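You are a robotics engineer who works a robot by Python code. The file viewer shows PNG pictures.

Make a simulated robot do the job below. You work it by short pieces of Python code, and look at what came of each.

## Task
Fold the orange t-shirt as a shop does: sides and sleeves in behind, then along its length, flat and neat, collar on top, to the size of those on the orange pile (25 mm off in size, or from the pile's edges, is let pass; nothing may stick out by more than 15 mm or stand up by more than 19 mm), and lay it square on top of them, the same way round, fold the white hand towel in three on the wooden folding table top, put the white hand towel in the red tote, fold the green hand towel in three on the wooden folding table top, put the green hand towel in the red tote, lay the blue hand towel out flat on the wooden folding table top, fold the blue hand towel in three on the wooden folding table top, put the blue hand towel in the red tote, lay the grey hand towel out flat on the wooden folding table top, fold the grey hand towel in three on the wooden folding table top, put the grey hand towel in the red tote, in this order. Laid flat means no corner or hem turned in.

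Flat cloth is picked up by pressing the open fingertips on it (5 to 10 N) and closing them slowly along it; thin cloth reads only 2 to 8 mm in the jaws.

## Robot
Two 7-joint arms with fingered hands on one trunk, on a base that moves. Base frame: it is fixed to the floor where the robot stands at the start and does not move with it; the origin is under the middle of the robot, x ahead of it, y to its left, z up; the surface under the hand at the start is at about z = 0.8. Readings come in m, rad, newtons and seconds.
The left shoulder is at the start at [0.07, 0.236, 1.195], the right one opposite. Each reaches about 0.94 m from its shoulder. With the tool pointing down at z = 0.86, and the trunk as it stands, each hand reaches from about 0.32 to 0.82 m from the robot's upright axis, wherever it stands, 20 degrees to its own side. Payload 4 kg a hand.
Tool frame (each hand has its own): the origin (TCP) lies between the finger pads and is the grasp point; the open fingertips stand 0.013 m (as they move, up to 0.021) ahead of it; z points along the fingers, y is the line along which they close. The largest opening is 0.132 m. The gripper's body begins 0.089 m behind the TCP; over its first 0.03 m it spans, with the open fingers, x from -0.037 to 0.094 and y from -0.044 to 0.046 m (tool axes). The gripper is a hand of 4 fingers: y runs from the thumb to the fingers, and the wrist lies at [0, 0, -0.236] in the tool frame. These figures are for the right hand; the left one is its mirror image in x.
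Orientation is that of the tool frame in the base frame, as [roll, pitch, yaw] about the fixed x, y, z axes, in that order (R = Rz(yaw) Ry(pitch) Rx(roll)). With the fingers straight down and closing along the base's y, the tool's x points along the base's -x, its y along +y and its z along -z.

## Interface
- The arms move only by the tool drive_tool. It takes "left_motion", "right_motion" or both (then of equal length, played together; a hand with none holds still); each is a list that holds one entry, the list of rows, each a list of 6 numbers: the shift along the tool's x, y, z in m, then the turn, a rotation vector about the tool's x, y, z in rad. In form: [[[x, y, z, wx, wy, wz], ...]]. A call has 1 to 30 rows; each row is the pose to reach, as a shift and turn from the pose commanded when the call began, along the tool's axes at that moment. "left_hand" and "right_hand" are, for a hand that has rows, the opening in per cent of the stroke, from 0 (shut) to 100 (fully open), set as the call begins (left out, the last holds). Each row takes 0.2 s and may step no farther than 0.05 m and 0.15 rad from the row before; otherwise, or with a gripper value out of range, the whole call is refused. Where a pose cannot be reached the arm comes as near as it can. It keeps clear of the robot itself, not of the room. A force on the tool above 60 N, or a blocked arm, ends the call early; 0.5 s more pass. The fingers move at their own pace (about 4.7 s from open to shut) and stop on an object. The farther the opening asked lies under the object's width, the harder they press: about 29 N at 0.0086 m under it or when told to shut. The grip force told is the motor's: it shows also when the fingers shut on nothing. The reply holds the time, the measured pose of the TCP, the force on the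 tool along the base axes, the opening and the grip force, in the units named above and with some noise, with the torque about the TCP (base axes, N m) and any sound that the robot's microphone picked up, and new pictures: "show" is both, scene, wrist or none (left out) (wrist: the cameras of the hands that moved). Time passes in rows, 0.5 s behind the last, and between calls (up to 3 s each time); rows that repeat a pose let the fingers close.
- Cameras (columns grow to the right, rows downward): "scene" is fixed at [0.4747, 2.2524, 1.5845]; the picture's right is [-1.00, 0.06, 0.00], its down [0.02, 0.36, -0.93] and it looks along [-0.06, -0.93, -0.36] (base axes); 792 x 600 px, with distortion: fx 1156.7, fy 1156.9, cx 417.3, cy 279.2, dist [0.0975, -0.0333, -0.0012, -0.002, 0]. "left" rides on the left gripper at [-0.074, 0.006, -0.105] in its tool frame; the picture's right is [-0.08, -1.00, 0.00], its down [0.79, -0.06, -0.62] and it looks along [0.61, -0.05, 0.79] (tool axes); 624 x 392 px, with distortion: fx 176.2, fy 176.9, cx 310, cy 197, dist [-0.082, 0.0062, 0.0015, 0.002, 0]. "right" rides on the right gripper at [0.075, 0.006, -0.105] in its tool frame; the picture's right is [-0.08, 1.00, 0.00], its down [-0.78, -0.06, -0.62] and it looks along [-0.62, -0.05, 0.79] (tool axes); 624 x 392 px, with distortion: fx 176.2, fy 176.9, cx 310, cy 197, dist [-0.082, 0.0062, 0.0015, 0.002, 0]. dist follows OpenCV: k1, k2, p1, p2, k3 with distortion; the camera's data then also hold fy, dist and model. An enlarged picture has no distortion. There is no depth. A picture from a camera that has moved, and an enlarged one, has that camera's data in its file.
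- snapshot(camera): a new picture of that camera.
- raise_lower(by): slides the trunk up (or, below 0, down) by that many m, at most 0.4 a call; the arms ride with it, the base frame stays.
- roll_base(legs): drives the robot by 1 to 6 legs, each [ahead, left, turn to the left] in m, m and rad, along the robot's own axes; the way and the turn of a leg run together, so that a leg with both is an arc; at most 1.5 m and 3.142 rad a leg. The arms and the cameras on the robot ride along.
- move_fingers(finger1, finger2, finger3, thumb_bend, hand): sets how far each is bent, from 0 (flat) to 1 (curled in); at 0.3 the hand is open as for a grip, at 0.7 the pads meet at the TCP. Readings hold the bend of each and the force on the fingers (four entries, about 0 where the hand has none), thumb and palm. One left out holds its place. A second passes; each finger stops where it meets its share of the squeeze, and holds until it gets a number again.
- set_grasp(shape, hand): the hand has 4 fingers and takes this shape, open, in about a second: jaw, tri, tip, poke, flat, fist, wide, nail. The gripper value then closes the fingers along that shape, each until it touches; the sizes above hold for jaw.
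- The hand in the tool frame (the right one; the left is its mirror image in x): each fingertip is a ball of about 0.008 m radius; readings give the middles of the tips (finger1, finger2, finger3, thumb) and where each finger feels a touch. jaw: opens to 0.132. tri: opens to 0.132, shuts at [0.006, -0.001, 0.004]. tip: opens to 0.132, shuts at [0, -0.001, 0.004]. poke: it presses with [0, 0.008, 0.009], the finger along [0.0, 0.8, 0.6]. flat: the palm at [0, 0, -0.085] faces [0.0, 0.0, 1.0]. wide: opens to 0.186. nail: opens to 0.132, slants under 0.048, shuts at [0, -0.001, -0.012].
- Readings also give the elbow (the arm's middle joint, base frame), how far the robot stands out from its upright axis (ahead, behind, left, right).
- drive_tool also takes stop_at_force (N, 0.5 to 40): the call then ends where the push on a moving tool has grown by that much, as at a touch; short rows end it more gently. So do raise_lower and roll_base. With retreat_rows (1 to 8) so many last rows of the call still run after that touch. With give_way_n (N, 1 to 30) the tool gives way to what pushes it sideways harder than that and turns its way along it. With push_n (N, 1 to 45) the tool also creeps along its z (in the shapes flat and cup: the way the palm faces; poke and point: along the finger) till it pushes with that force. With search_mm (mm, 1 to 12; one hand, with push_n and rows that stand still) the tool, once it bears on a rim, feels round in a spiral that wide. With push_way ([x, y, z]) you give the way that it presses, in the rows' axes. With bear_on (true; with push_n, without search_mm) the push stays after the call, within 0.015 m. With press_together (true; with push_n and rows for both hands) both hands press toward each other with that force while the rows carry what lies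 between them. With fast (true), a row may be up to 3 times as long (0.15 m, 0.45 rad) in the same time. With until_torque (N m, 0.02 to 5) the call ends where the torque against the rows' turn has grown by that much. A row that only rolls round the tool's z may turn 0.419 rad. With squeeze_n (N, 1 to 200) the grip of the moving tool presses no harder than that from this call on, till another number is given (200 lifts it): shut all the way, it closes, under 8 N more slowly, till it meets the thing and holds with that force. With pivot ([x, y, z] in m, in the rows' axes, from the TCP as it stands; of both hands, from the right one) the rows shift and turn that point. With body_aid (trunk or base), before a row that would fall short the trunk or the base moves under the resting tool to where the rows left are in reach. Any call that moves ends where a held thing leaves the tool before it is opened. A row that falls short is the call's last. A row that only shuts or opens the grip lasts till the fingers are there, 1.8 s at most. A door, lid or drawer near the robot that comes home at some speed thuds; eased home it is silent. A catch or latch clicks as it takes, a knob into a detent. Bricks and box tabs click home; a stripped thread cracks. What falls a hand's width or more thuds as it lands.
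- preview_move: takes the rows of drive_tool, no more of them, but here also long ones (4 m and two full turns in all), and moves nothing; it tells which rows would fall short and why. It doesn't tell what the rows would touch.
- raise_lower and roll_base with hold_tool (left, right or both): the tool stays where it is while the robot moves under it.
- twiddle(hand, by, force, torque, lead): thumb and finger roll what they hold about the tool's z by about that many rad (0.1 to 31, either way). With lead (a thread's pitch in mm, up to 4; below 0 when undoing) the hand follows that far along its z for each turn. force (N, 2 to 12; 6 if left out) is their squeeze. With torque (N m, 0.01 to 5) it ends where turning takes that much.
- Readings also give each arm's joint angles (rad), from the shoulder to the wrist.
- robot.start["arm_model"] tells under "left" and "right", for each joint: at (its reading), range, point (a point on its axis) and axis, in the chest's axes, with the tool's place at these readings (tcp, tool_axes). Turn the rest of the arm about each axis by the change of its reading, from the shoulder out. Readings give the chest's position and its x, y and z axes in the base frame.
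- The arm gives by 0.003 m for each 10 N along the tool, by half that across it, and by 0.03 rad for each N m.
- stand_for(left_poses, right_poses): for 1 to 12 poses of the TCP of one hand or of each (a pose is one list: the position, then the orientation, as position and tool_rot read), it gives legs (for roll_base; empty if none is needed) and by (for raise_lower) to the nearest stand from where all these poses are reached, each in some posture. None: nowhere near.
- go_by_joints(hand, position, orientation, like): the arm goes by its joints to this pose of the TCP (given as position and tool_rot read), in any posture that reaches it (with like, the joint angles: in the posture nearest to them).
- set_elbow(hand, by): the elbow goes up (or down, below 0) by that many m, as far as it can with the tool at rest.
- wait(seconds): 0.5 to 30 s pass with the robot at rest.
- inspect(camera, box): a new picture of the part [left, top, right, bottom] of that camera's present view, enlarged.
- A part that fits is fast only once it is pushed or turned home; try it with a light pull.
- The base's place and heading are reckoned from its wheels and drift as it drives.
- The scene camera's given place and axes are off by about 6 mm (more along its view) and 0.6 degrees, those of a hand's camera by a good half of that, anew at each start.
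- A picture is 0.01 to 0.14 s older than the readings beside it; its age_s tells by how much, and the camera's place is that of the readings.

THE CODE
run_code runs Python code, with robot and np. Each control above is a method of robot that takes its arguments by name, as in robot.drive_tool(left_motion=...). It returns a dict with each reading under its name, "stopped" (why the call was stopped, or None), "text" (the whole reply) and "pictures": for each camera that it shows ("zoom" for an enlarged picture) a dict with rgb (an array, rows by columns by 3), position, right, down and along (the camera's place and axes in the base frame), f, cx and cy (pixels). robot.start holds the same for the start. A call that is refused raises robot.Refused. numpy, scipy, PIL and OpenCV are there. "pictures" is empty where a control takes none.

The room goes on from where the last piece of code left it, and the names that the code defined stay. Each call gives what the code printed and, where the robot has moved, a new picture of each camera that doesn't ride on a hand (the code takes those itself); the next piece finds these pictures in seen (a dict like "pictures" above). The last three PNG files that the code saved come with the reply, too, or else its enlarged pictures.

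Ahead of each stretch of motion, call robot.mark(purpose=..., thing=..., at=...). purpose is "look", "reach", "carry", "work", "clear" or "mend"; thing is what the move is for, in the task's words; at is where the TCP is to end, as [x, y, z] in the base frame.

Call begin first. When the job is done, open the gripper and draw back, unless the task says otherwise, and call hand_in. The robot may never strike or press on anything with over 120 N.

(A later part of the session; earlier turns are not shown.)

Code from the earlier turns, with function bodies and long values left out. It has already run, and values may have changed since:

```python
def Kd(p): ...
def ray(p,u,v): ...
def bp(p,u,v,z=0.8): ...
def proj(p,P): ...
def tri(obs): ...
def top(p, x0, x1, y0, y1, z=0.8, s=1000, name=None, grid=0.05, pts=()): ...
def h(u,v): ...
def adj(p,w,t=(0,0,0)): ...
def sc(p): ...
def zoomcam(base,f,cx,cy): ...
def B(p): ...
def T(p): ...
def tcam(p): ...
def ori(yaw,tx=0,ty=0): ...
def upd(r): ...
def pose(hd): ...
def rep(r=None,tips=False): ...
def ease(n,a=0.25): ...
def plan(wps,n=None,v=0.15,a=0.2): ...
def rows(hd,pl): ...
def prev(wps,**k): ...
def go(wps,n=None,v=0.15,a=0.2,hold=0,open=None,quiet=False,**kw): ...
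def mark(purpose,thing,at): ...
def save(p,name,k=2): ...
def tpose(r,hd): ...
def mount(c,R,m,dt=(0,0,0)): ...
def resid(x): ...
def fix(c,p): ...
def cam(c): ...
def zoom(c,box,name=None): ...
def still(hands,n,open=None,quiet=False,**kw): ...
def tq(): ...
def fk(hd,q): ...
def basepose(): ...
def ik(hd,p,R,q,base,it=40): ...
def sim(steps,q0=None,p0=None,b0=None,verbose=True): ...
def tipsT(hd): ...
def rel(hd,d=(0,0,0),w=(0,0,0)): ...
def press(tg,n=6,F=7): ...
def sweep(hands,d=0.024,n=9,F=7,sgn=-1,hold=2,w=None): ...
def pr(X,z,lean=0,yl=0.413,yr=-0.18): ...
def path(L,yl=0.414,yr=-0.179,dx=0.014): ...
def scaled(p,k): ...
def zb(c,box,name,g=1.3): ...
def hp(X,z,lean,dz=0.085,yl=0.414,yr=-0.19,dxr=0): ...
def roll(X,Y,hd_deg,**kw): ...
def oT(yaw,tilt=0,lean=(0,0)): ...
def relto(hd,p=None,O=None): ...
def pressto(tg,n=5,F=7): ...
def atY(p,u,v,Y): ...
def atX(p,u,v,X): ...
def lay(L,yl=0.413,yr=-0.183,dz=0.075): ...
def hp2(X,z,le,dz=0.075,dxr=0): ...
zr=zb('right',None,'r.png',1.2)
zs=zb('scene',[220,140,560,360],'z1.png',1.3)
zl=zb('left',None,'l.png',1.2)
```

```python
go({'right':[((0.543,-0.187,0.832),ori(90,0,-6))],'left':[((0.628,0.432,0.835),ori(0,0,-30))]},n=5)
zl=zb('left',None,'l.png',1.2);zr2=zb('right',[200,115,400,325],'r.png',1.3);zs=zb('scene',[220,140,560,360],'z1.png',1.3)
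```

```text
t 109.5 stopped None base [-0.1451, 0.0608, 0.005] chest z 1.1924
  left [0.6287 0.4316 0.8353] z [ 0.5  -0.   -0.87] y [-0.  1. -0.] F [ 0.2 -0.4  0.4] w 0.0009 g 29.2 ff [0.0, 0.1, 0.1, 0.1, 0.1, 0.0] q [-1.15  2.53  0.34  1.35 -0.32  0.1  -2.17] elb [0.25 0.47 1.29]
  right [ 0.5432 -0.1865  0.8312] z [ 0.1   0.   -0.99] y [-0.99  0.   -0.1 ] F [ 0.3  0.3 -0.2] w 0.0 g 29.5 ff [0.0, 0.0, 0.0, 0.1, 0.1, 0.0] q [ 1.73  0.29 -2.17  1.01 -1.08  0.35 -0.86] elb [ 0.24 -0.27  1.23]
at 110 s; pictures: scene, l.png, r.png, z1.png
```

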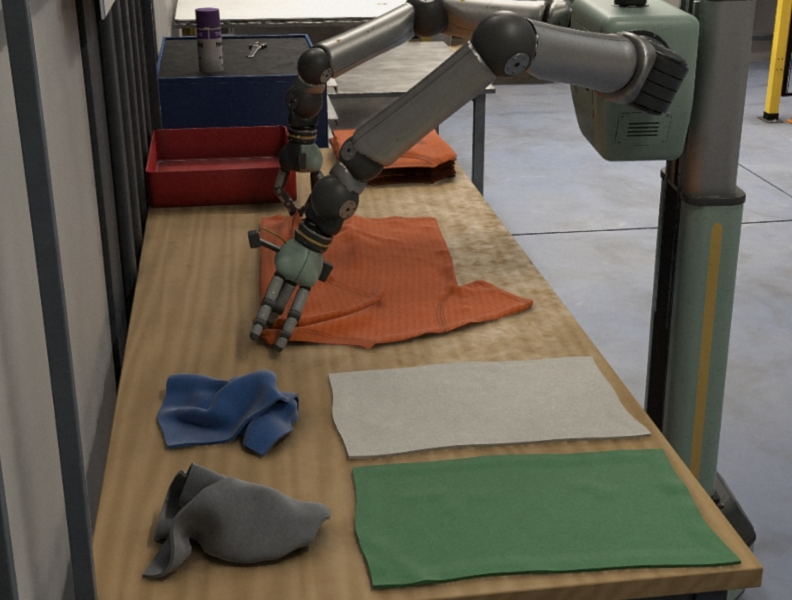

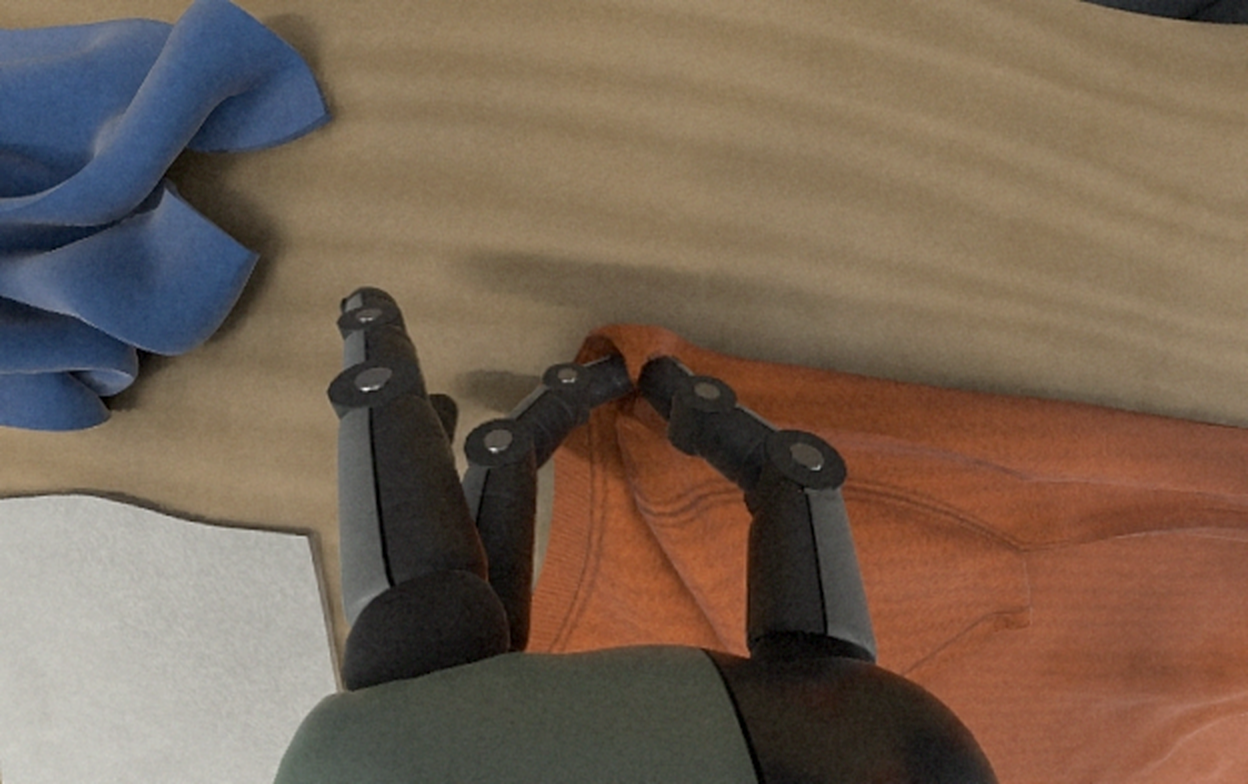

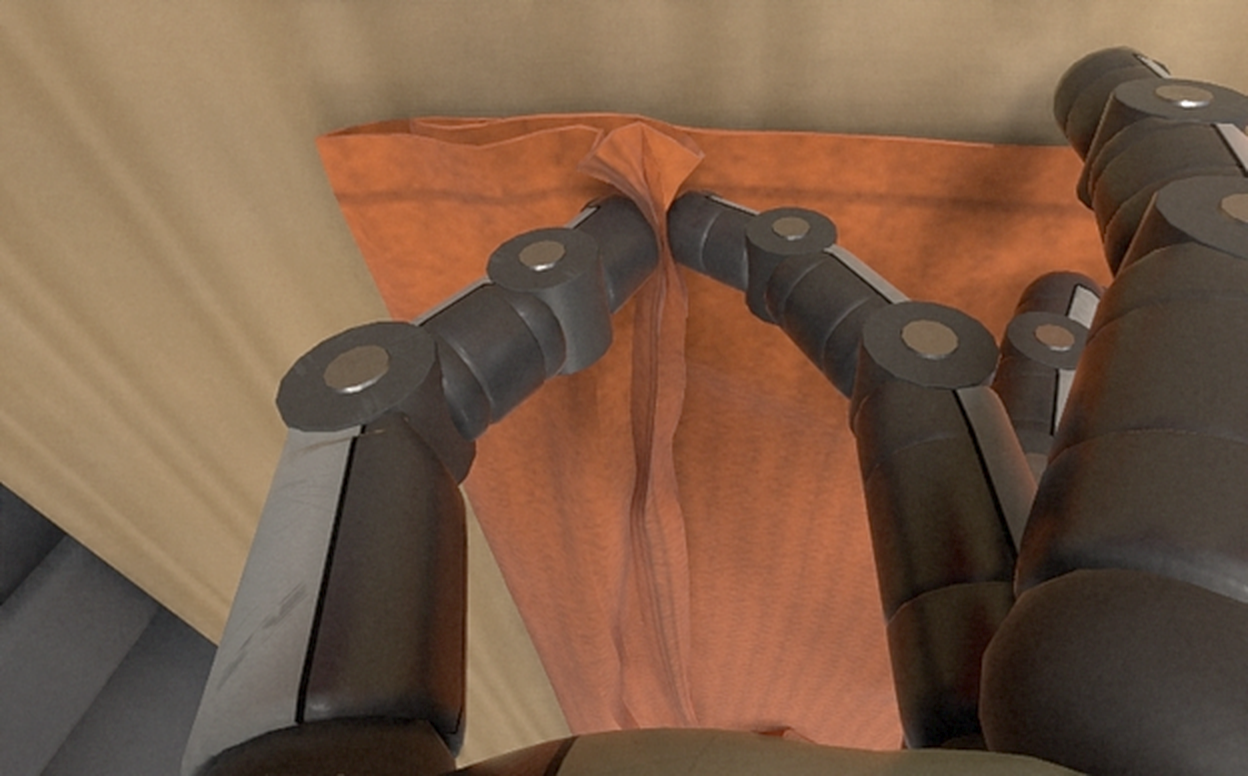

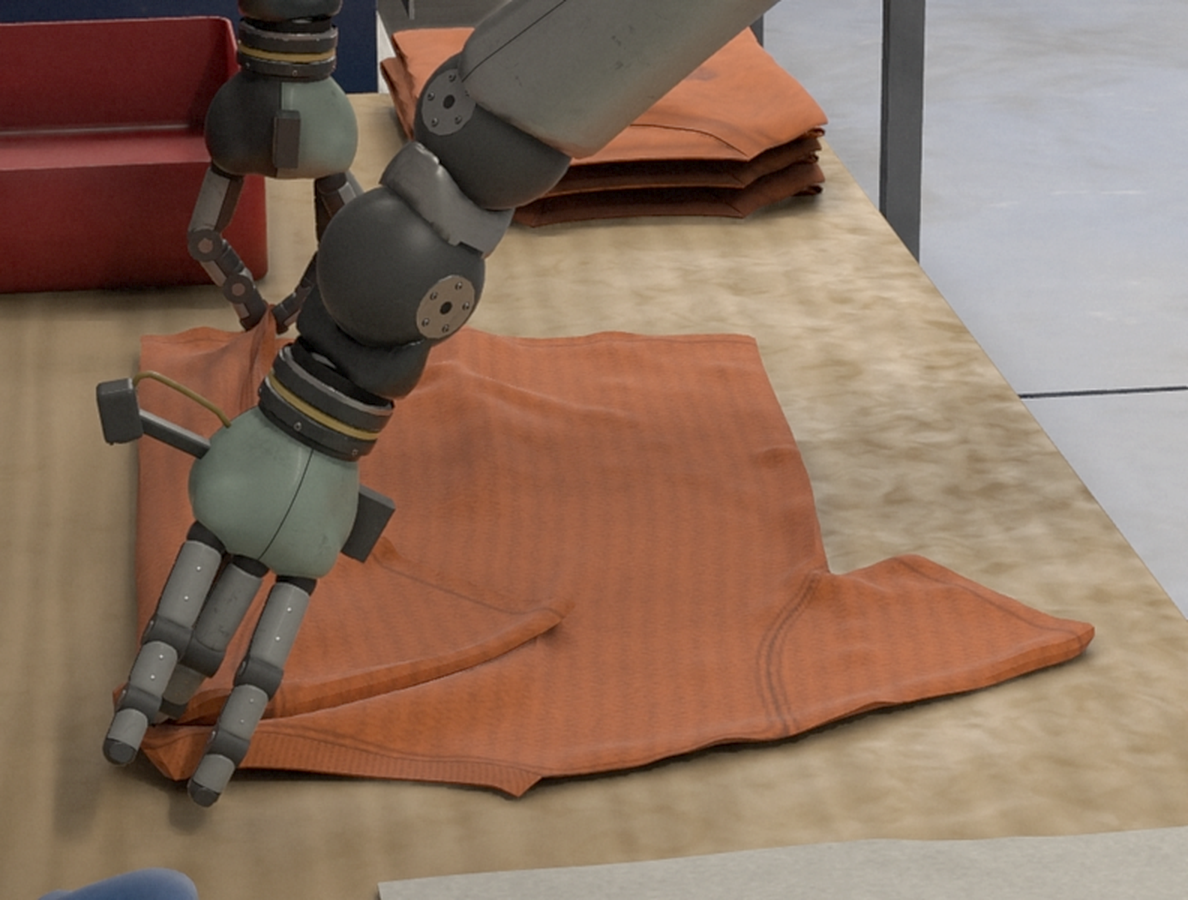

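```python
zs2=zb('scene',[235,295,335,360],'z1.png',1.4)
print([bp(zs,*a,0.805).round(3) for a in((755,336),(830,573),(1094,630),(790,737),(518,797),(178,780),(140,336),(137,600))])
zl2=zb('left',[240,140,400,300],'l.png',1.4)
```

```text
[array([ 0.243, -0.178,  0.805]), array([0.275, 0.234, 0.805]), array([0.156, 0.333, 0.805]), array([0.336, 0.446, 0.805]), array([0.473, 0.496, 0.805]), array([0.628, 0.453, 0.805]), array([ 0.623, -0.233,  0.805]), array([0.64 , 0.219, 0.805])]
at 110 s; pictures: z1.png, l.png
```

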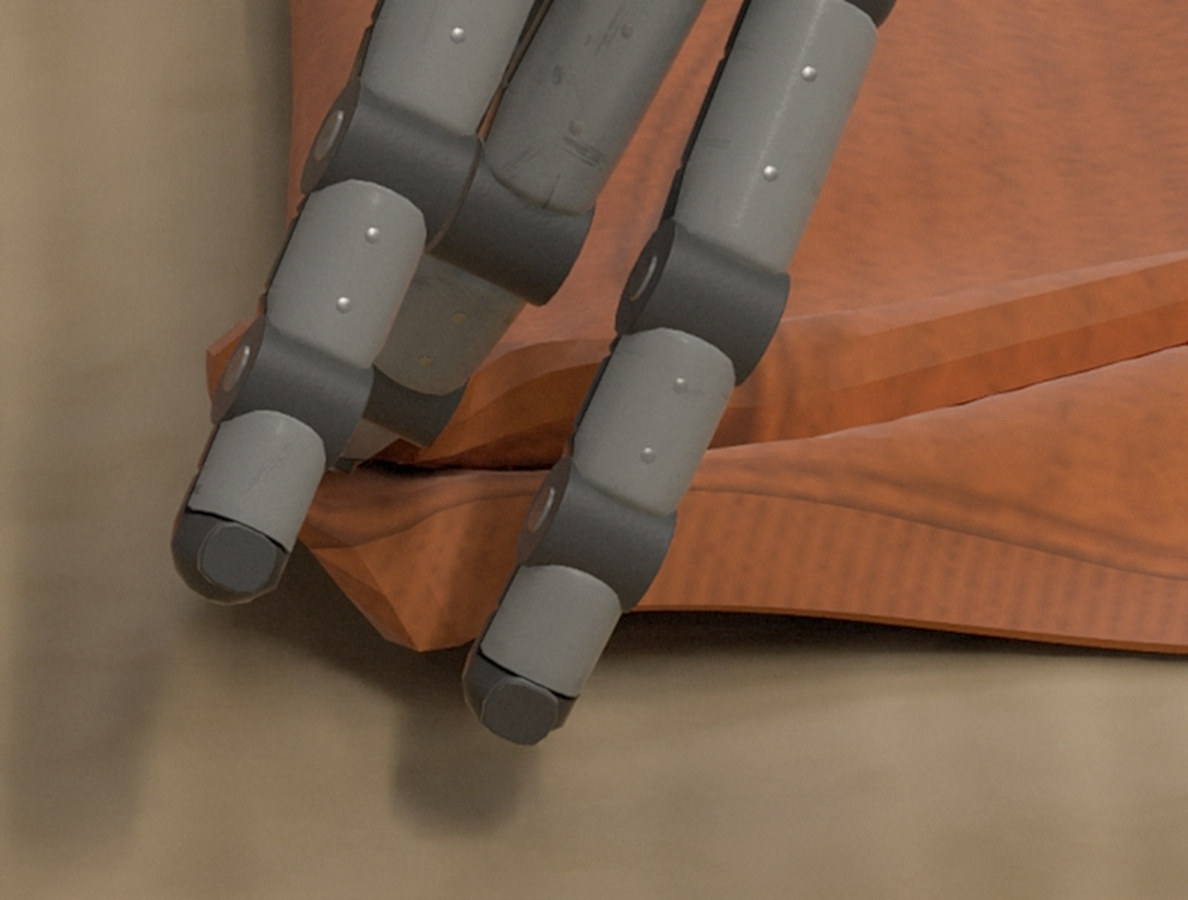

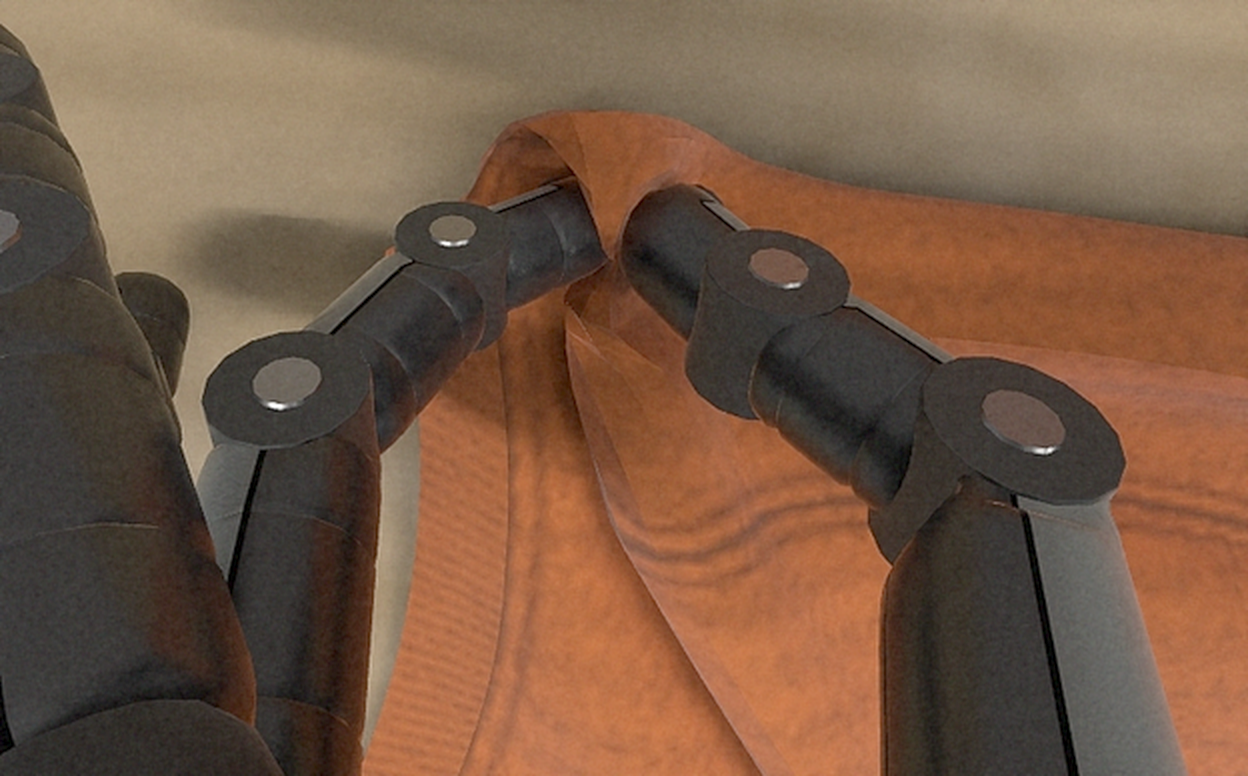

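```python
W={'left':[((0.665,0.430,0.838),ori(0,0,-39))]}
r=prev(W,n=5)
if 'every row' in r['text']:
    go(W,n=5)
    zl=zb('left',None,'l.png',1.2);zs=zb('scene',[220,140,560,360],'z1.png',1.3)
    print([bp(zs,*a,0.805).round(3) for a in((755,336),(830,573),(1094,630),(790,737),(518,797))])
```

```text
left hand would fall short: row 2, 3, 4, 5 (row 2: joint 1, 2 at its end (1 is at the shoulder); short by 0.004 m and 0.017 rad; another posture of the arm reaches the last pose; with body_aid the robot looks for a place from which the rows are in reach)
left fingertips at the last pose, as now bent (base frame): [[0.633, 0.577, 0.852], [0.626, 0.494, 0.834], [0.601, 0.565, 0.82], [0.625, 0.478, 0.836]]
at 110 s; pictures: scene
```

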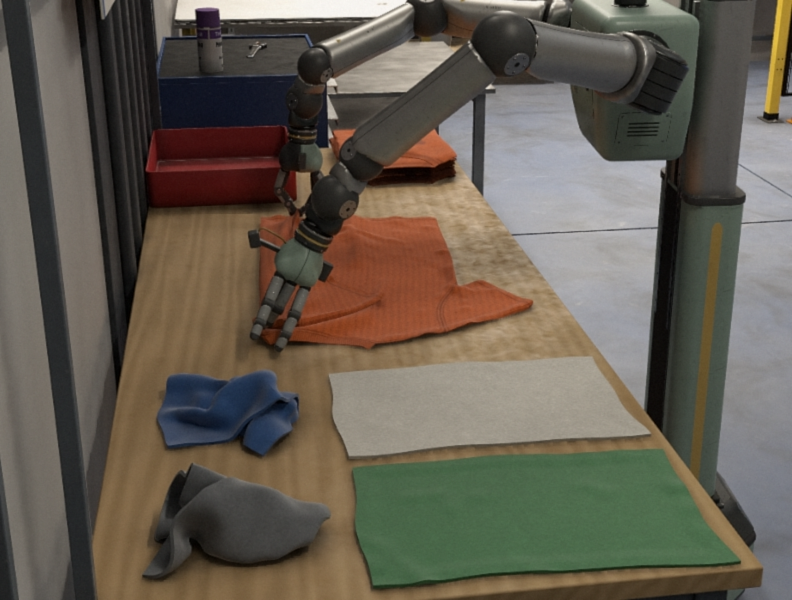

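```python
r=upd(robot.roll_base(legs=[[0.035,0.001,0]],hold_tool='right'));rep()
zl=zb('left',None,'l.png',1.2);zs=zb('scene',[220,140,560,360],'z1.png',1.3)
top(zs,0.1,0.75,-0.3,0.6,z=0.805,s=1400,name='t1.png');
```

```text
t 111.2 stopped None base [-0.109, 0.0613, 0.002] chest z 1.1925
  left [0.6643 0.4295 0.836 ] z [ 0.5  -0.   -0.87] y [-0.  1. -0.] F [ 0.1 -0.   0.5] w 0.0009 g 28.9 ff [0.1, 0.0, 0.0, 0.0, 0.0, 0.0] q [-1.15  2.53  0.34  1.35 -0.32  0.1  -2.17] elb [0.28 0.46 1.29]
  right [ 0.5435 -0.1869  0.8331] z [ 0.1   0.   -0.99] y [-0.99  0.   -0.1 ] F [ 0.5  0.8 -0.3] w 0.0 g 29.0 ff [0.0, 0.0, 0.0, 0.1, 0.0, 0.1] q [ 1.76  0.4  -2.12  1.24 -1.09  0.24 -0.78] elb [ 0.26 -0.31  1.24]
at 111 s; pictures: scene, l.png, z1.png, t1.png
```

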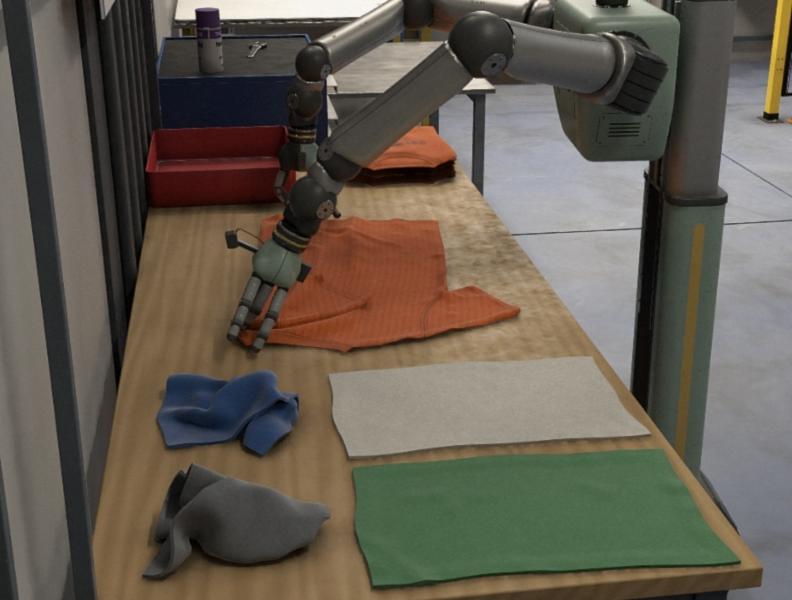

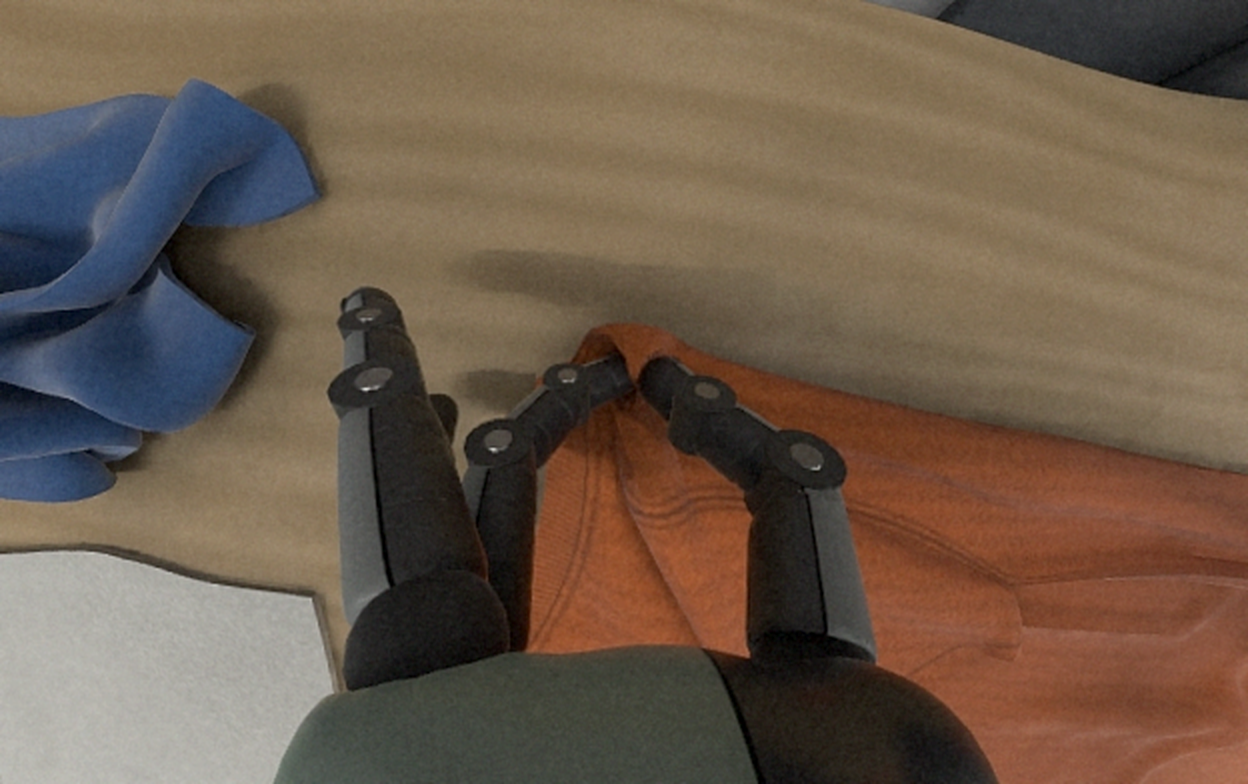

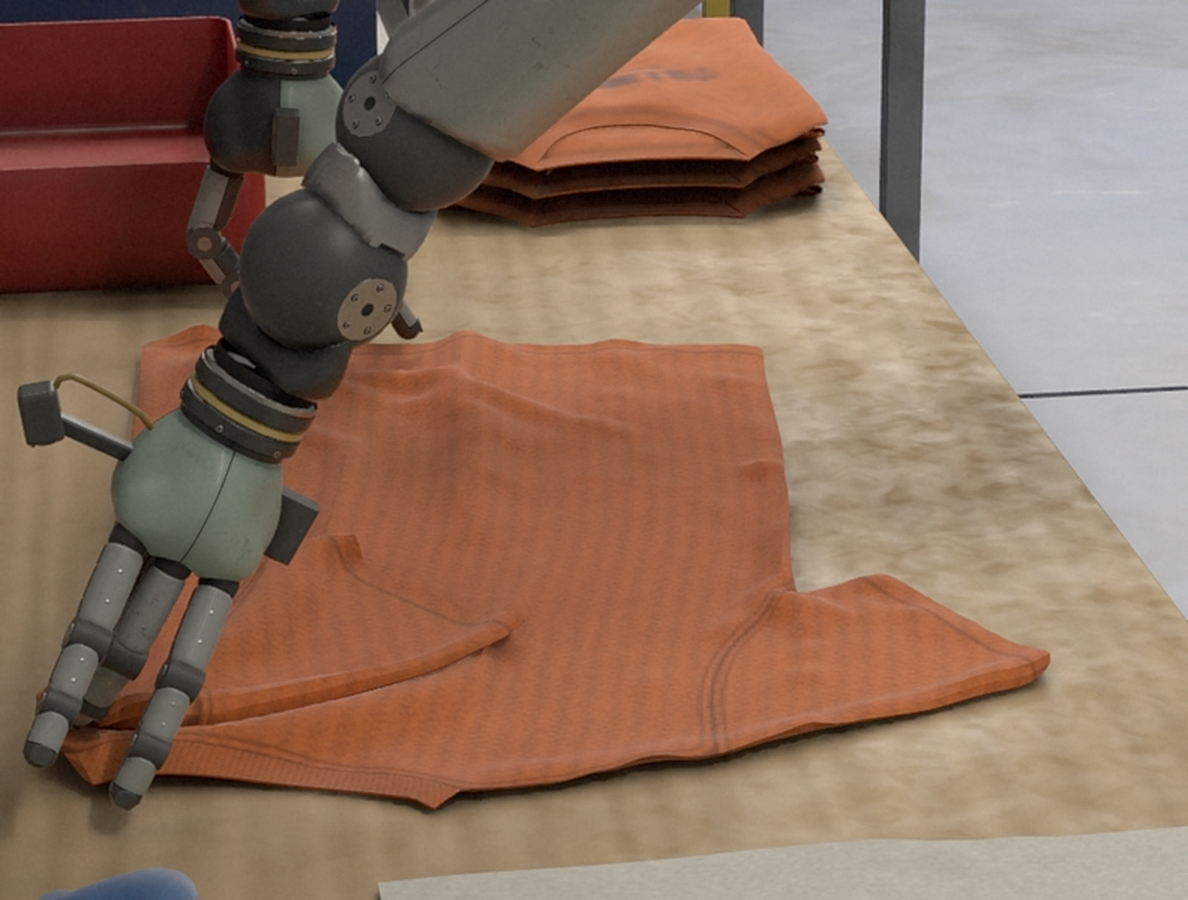

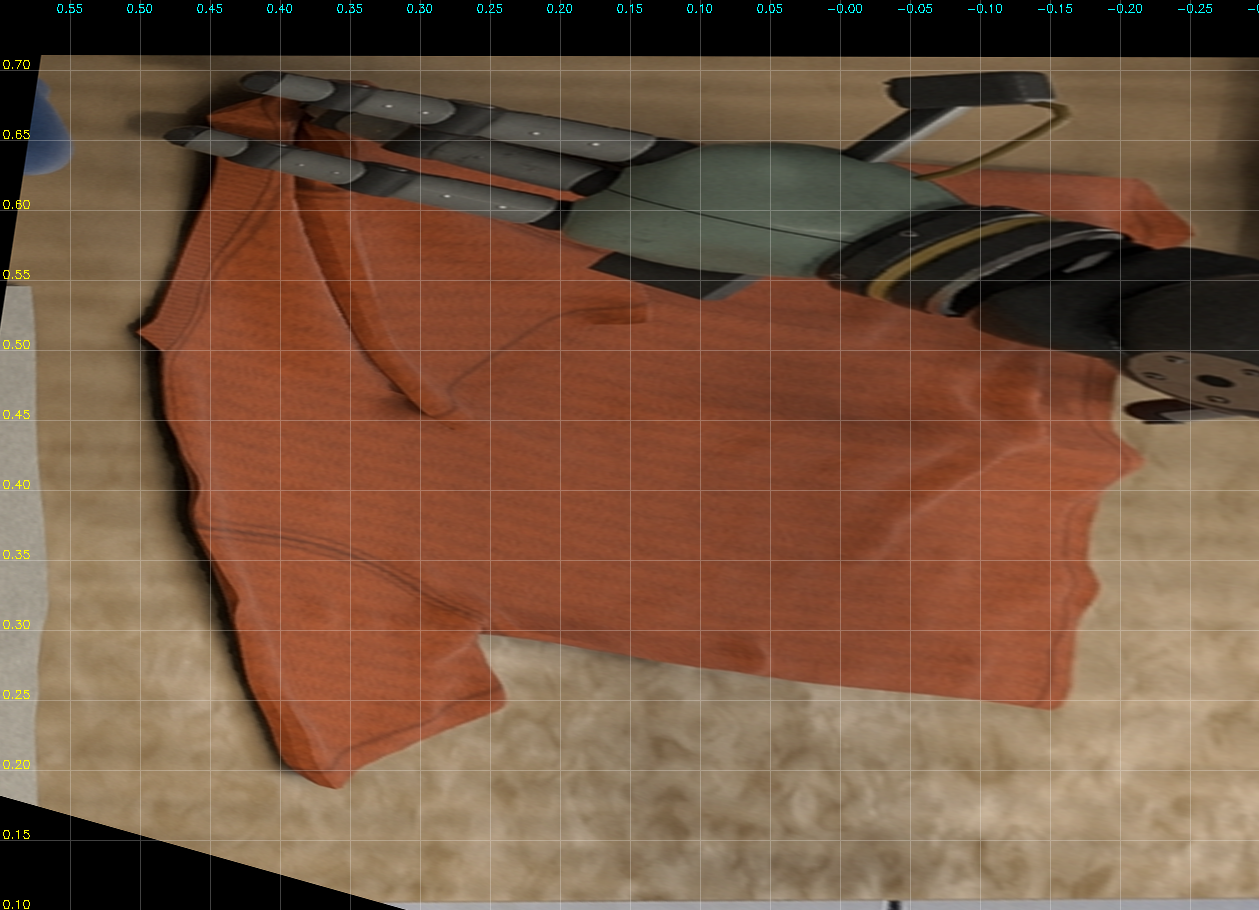

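```python
mark('clear','orange t-shirt',(0.55,0.44,1.0))
go({'left':[((0.664,0.430,0.837),None),((0.662,0.434,0.85),None),((0.63,0.44,0.92),ori(0,0,-28)),((0.56,0.44,1.02),ori(0,0,-25))],
    'right':[((0.543,-0.187,0.834),None),((0.541,-0.188,0.848),None),((0.52,-0.19,0.92),ori(90,0,-6)),((0.46,-0.19,1.02),ori(90,0,-6))]},n=14,a=0.45,open=38)
zl=zb('left',None,'l.png',1.2);zr=zb('right',None,'r.png',1.2);zs=zb('scene',[210,170,550,370],'z1.png',1.3)
```

```text
t 114.7 stopped None base [-0.109, 0.0612, 0.002] chest z 1.1924
  left [0.5601 0.4395 1.0195] z [ 0.43  0.   -0.9 ] y [0.   1.   0.01] F [0.4 0.6 0.6] w 0.051 g 0.0 ff [0.0, 0.0, 0.1, 0.1, 0.0, 0.0] q [-0.55  2.33  0.35  1.75 -0.78  0.23 -2.27] elb [0.16 0.53 1.39]
  right [ 0.46   -0.1895  1.0193] z [ 0.1   0.   -0.99] y [-0.99  0.01 -0.1 ] F [ 0.5 -0.  -0.3] w 0.0499 g 0.1 ff [0.0, 0.1, 0.0, 0.0, 0.0, 0.0] q [ 2.22  0.56 -2.12  1.67 -1.27  0.43 -0.61] elb [ 0.19 -0.36  1.36]
at 115 s; pictures: scene, l.png, r.png, z1.png
```

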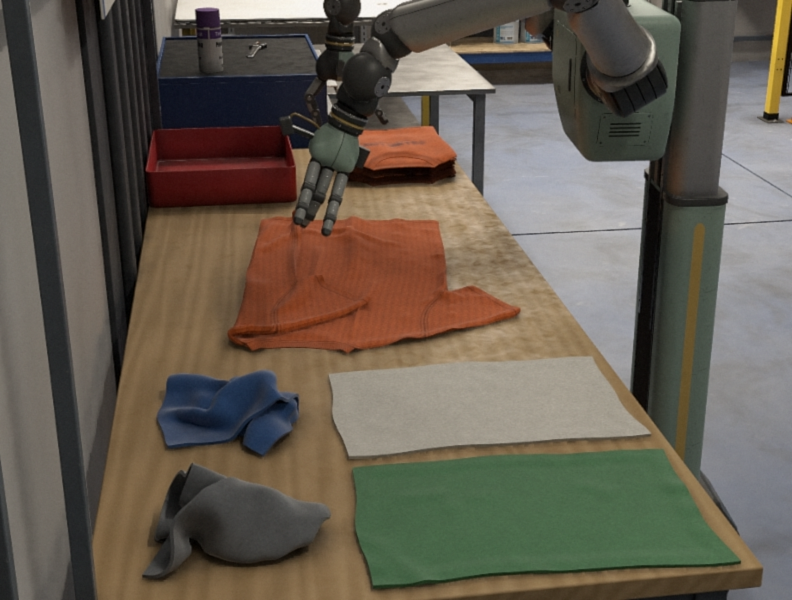

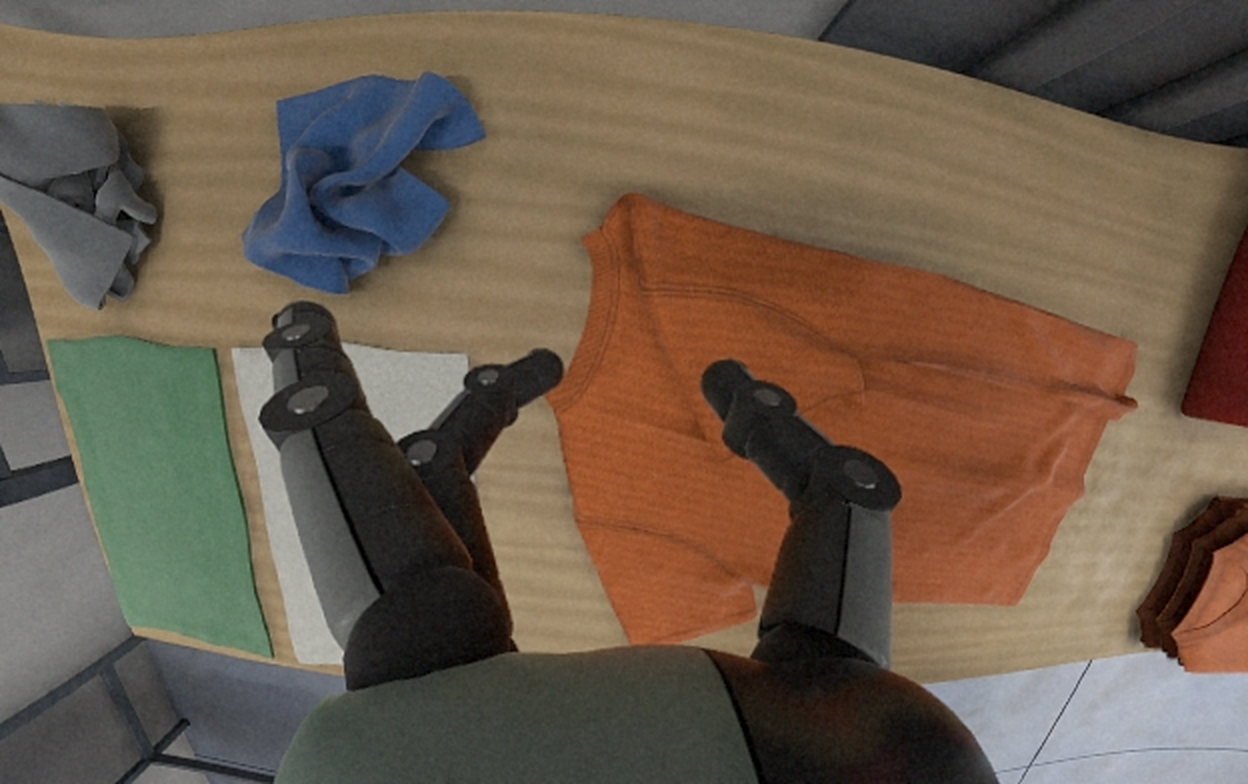

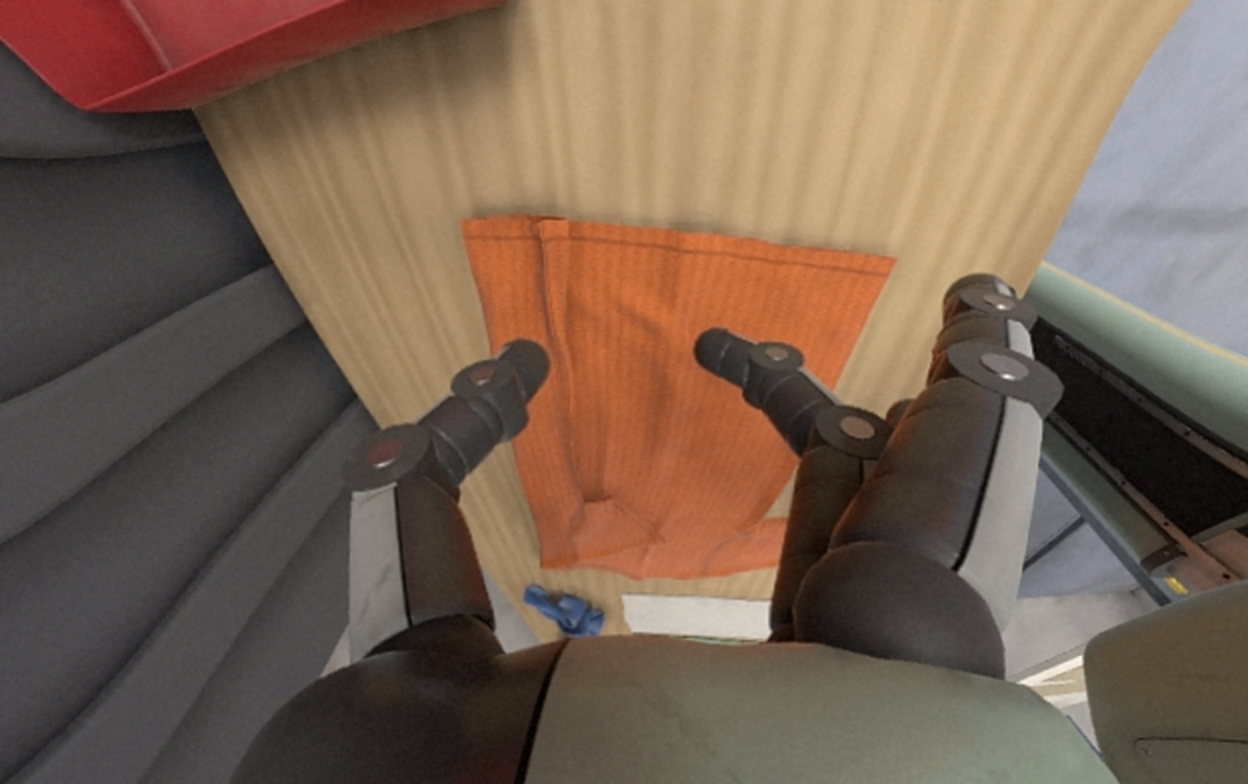

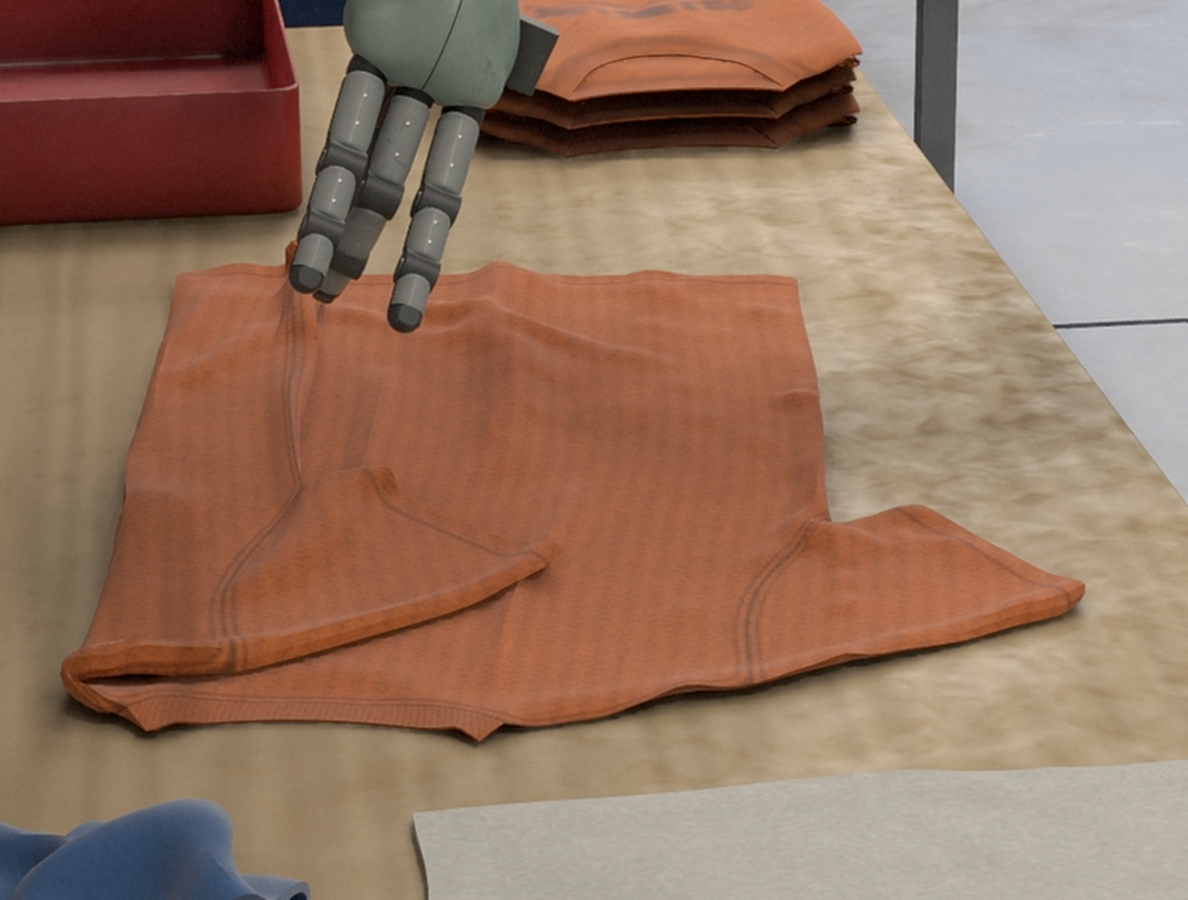

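```python
OV3=zl
top(zl,0.1,0.75,-0.3,0.6,z=0.806,s=1400,name='t1.png');
top(zr,0.1,0.75,-0.3,0.6,z=0.806,s=1400,name='t2.png');
top(zs,0.1,0.75,-0.3,0.6,z=0.806,s=1400,name='t3.png');
```

```text
at 115 s; pictures: t1.png, t2.png, t3.png
```

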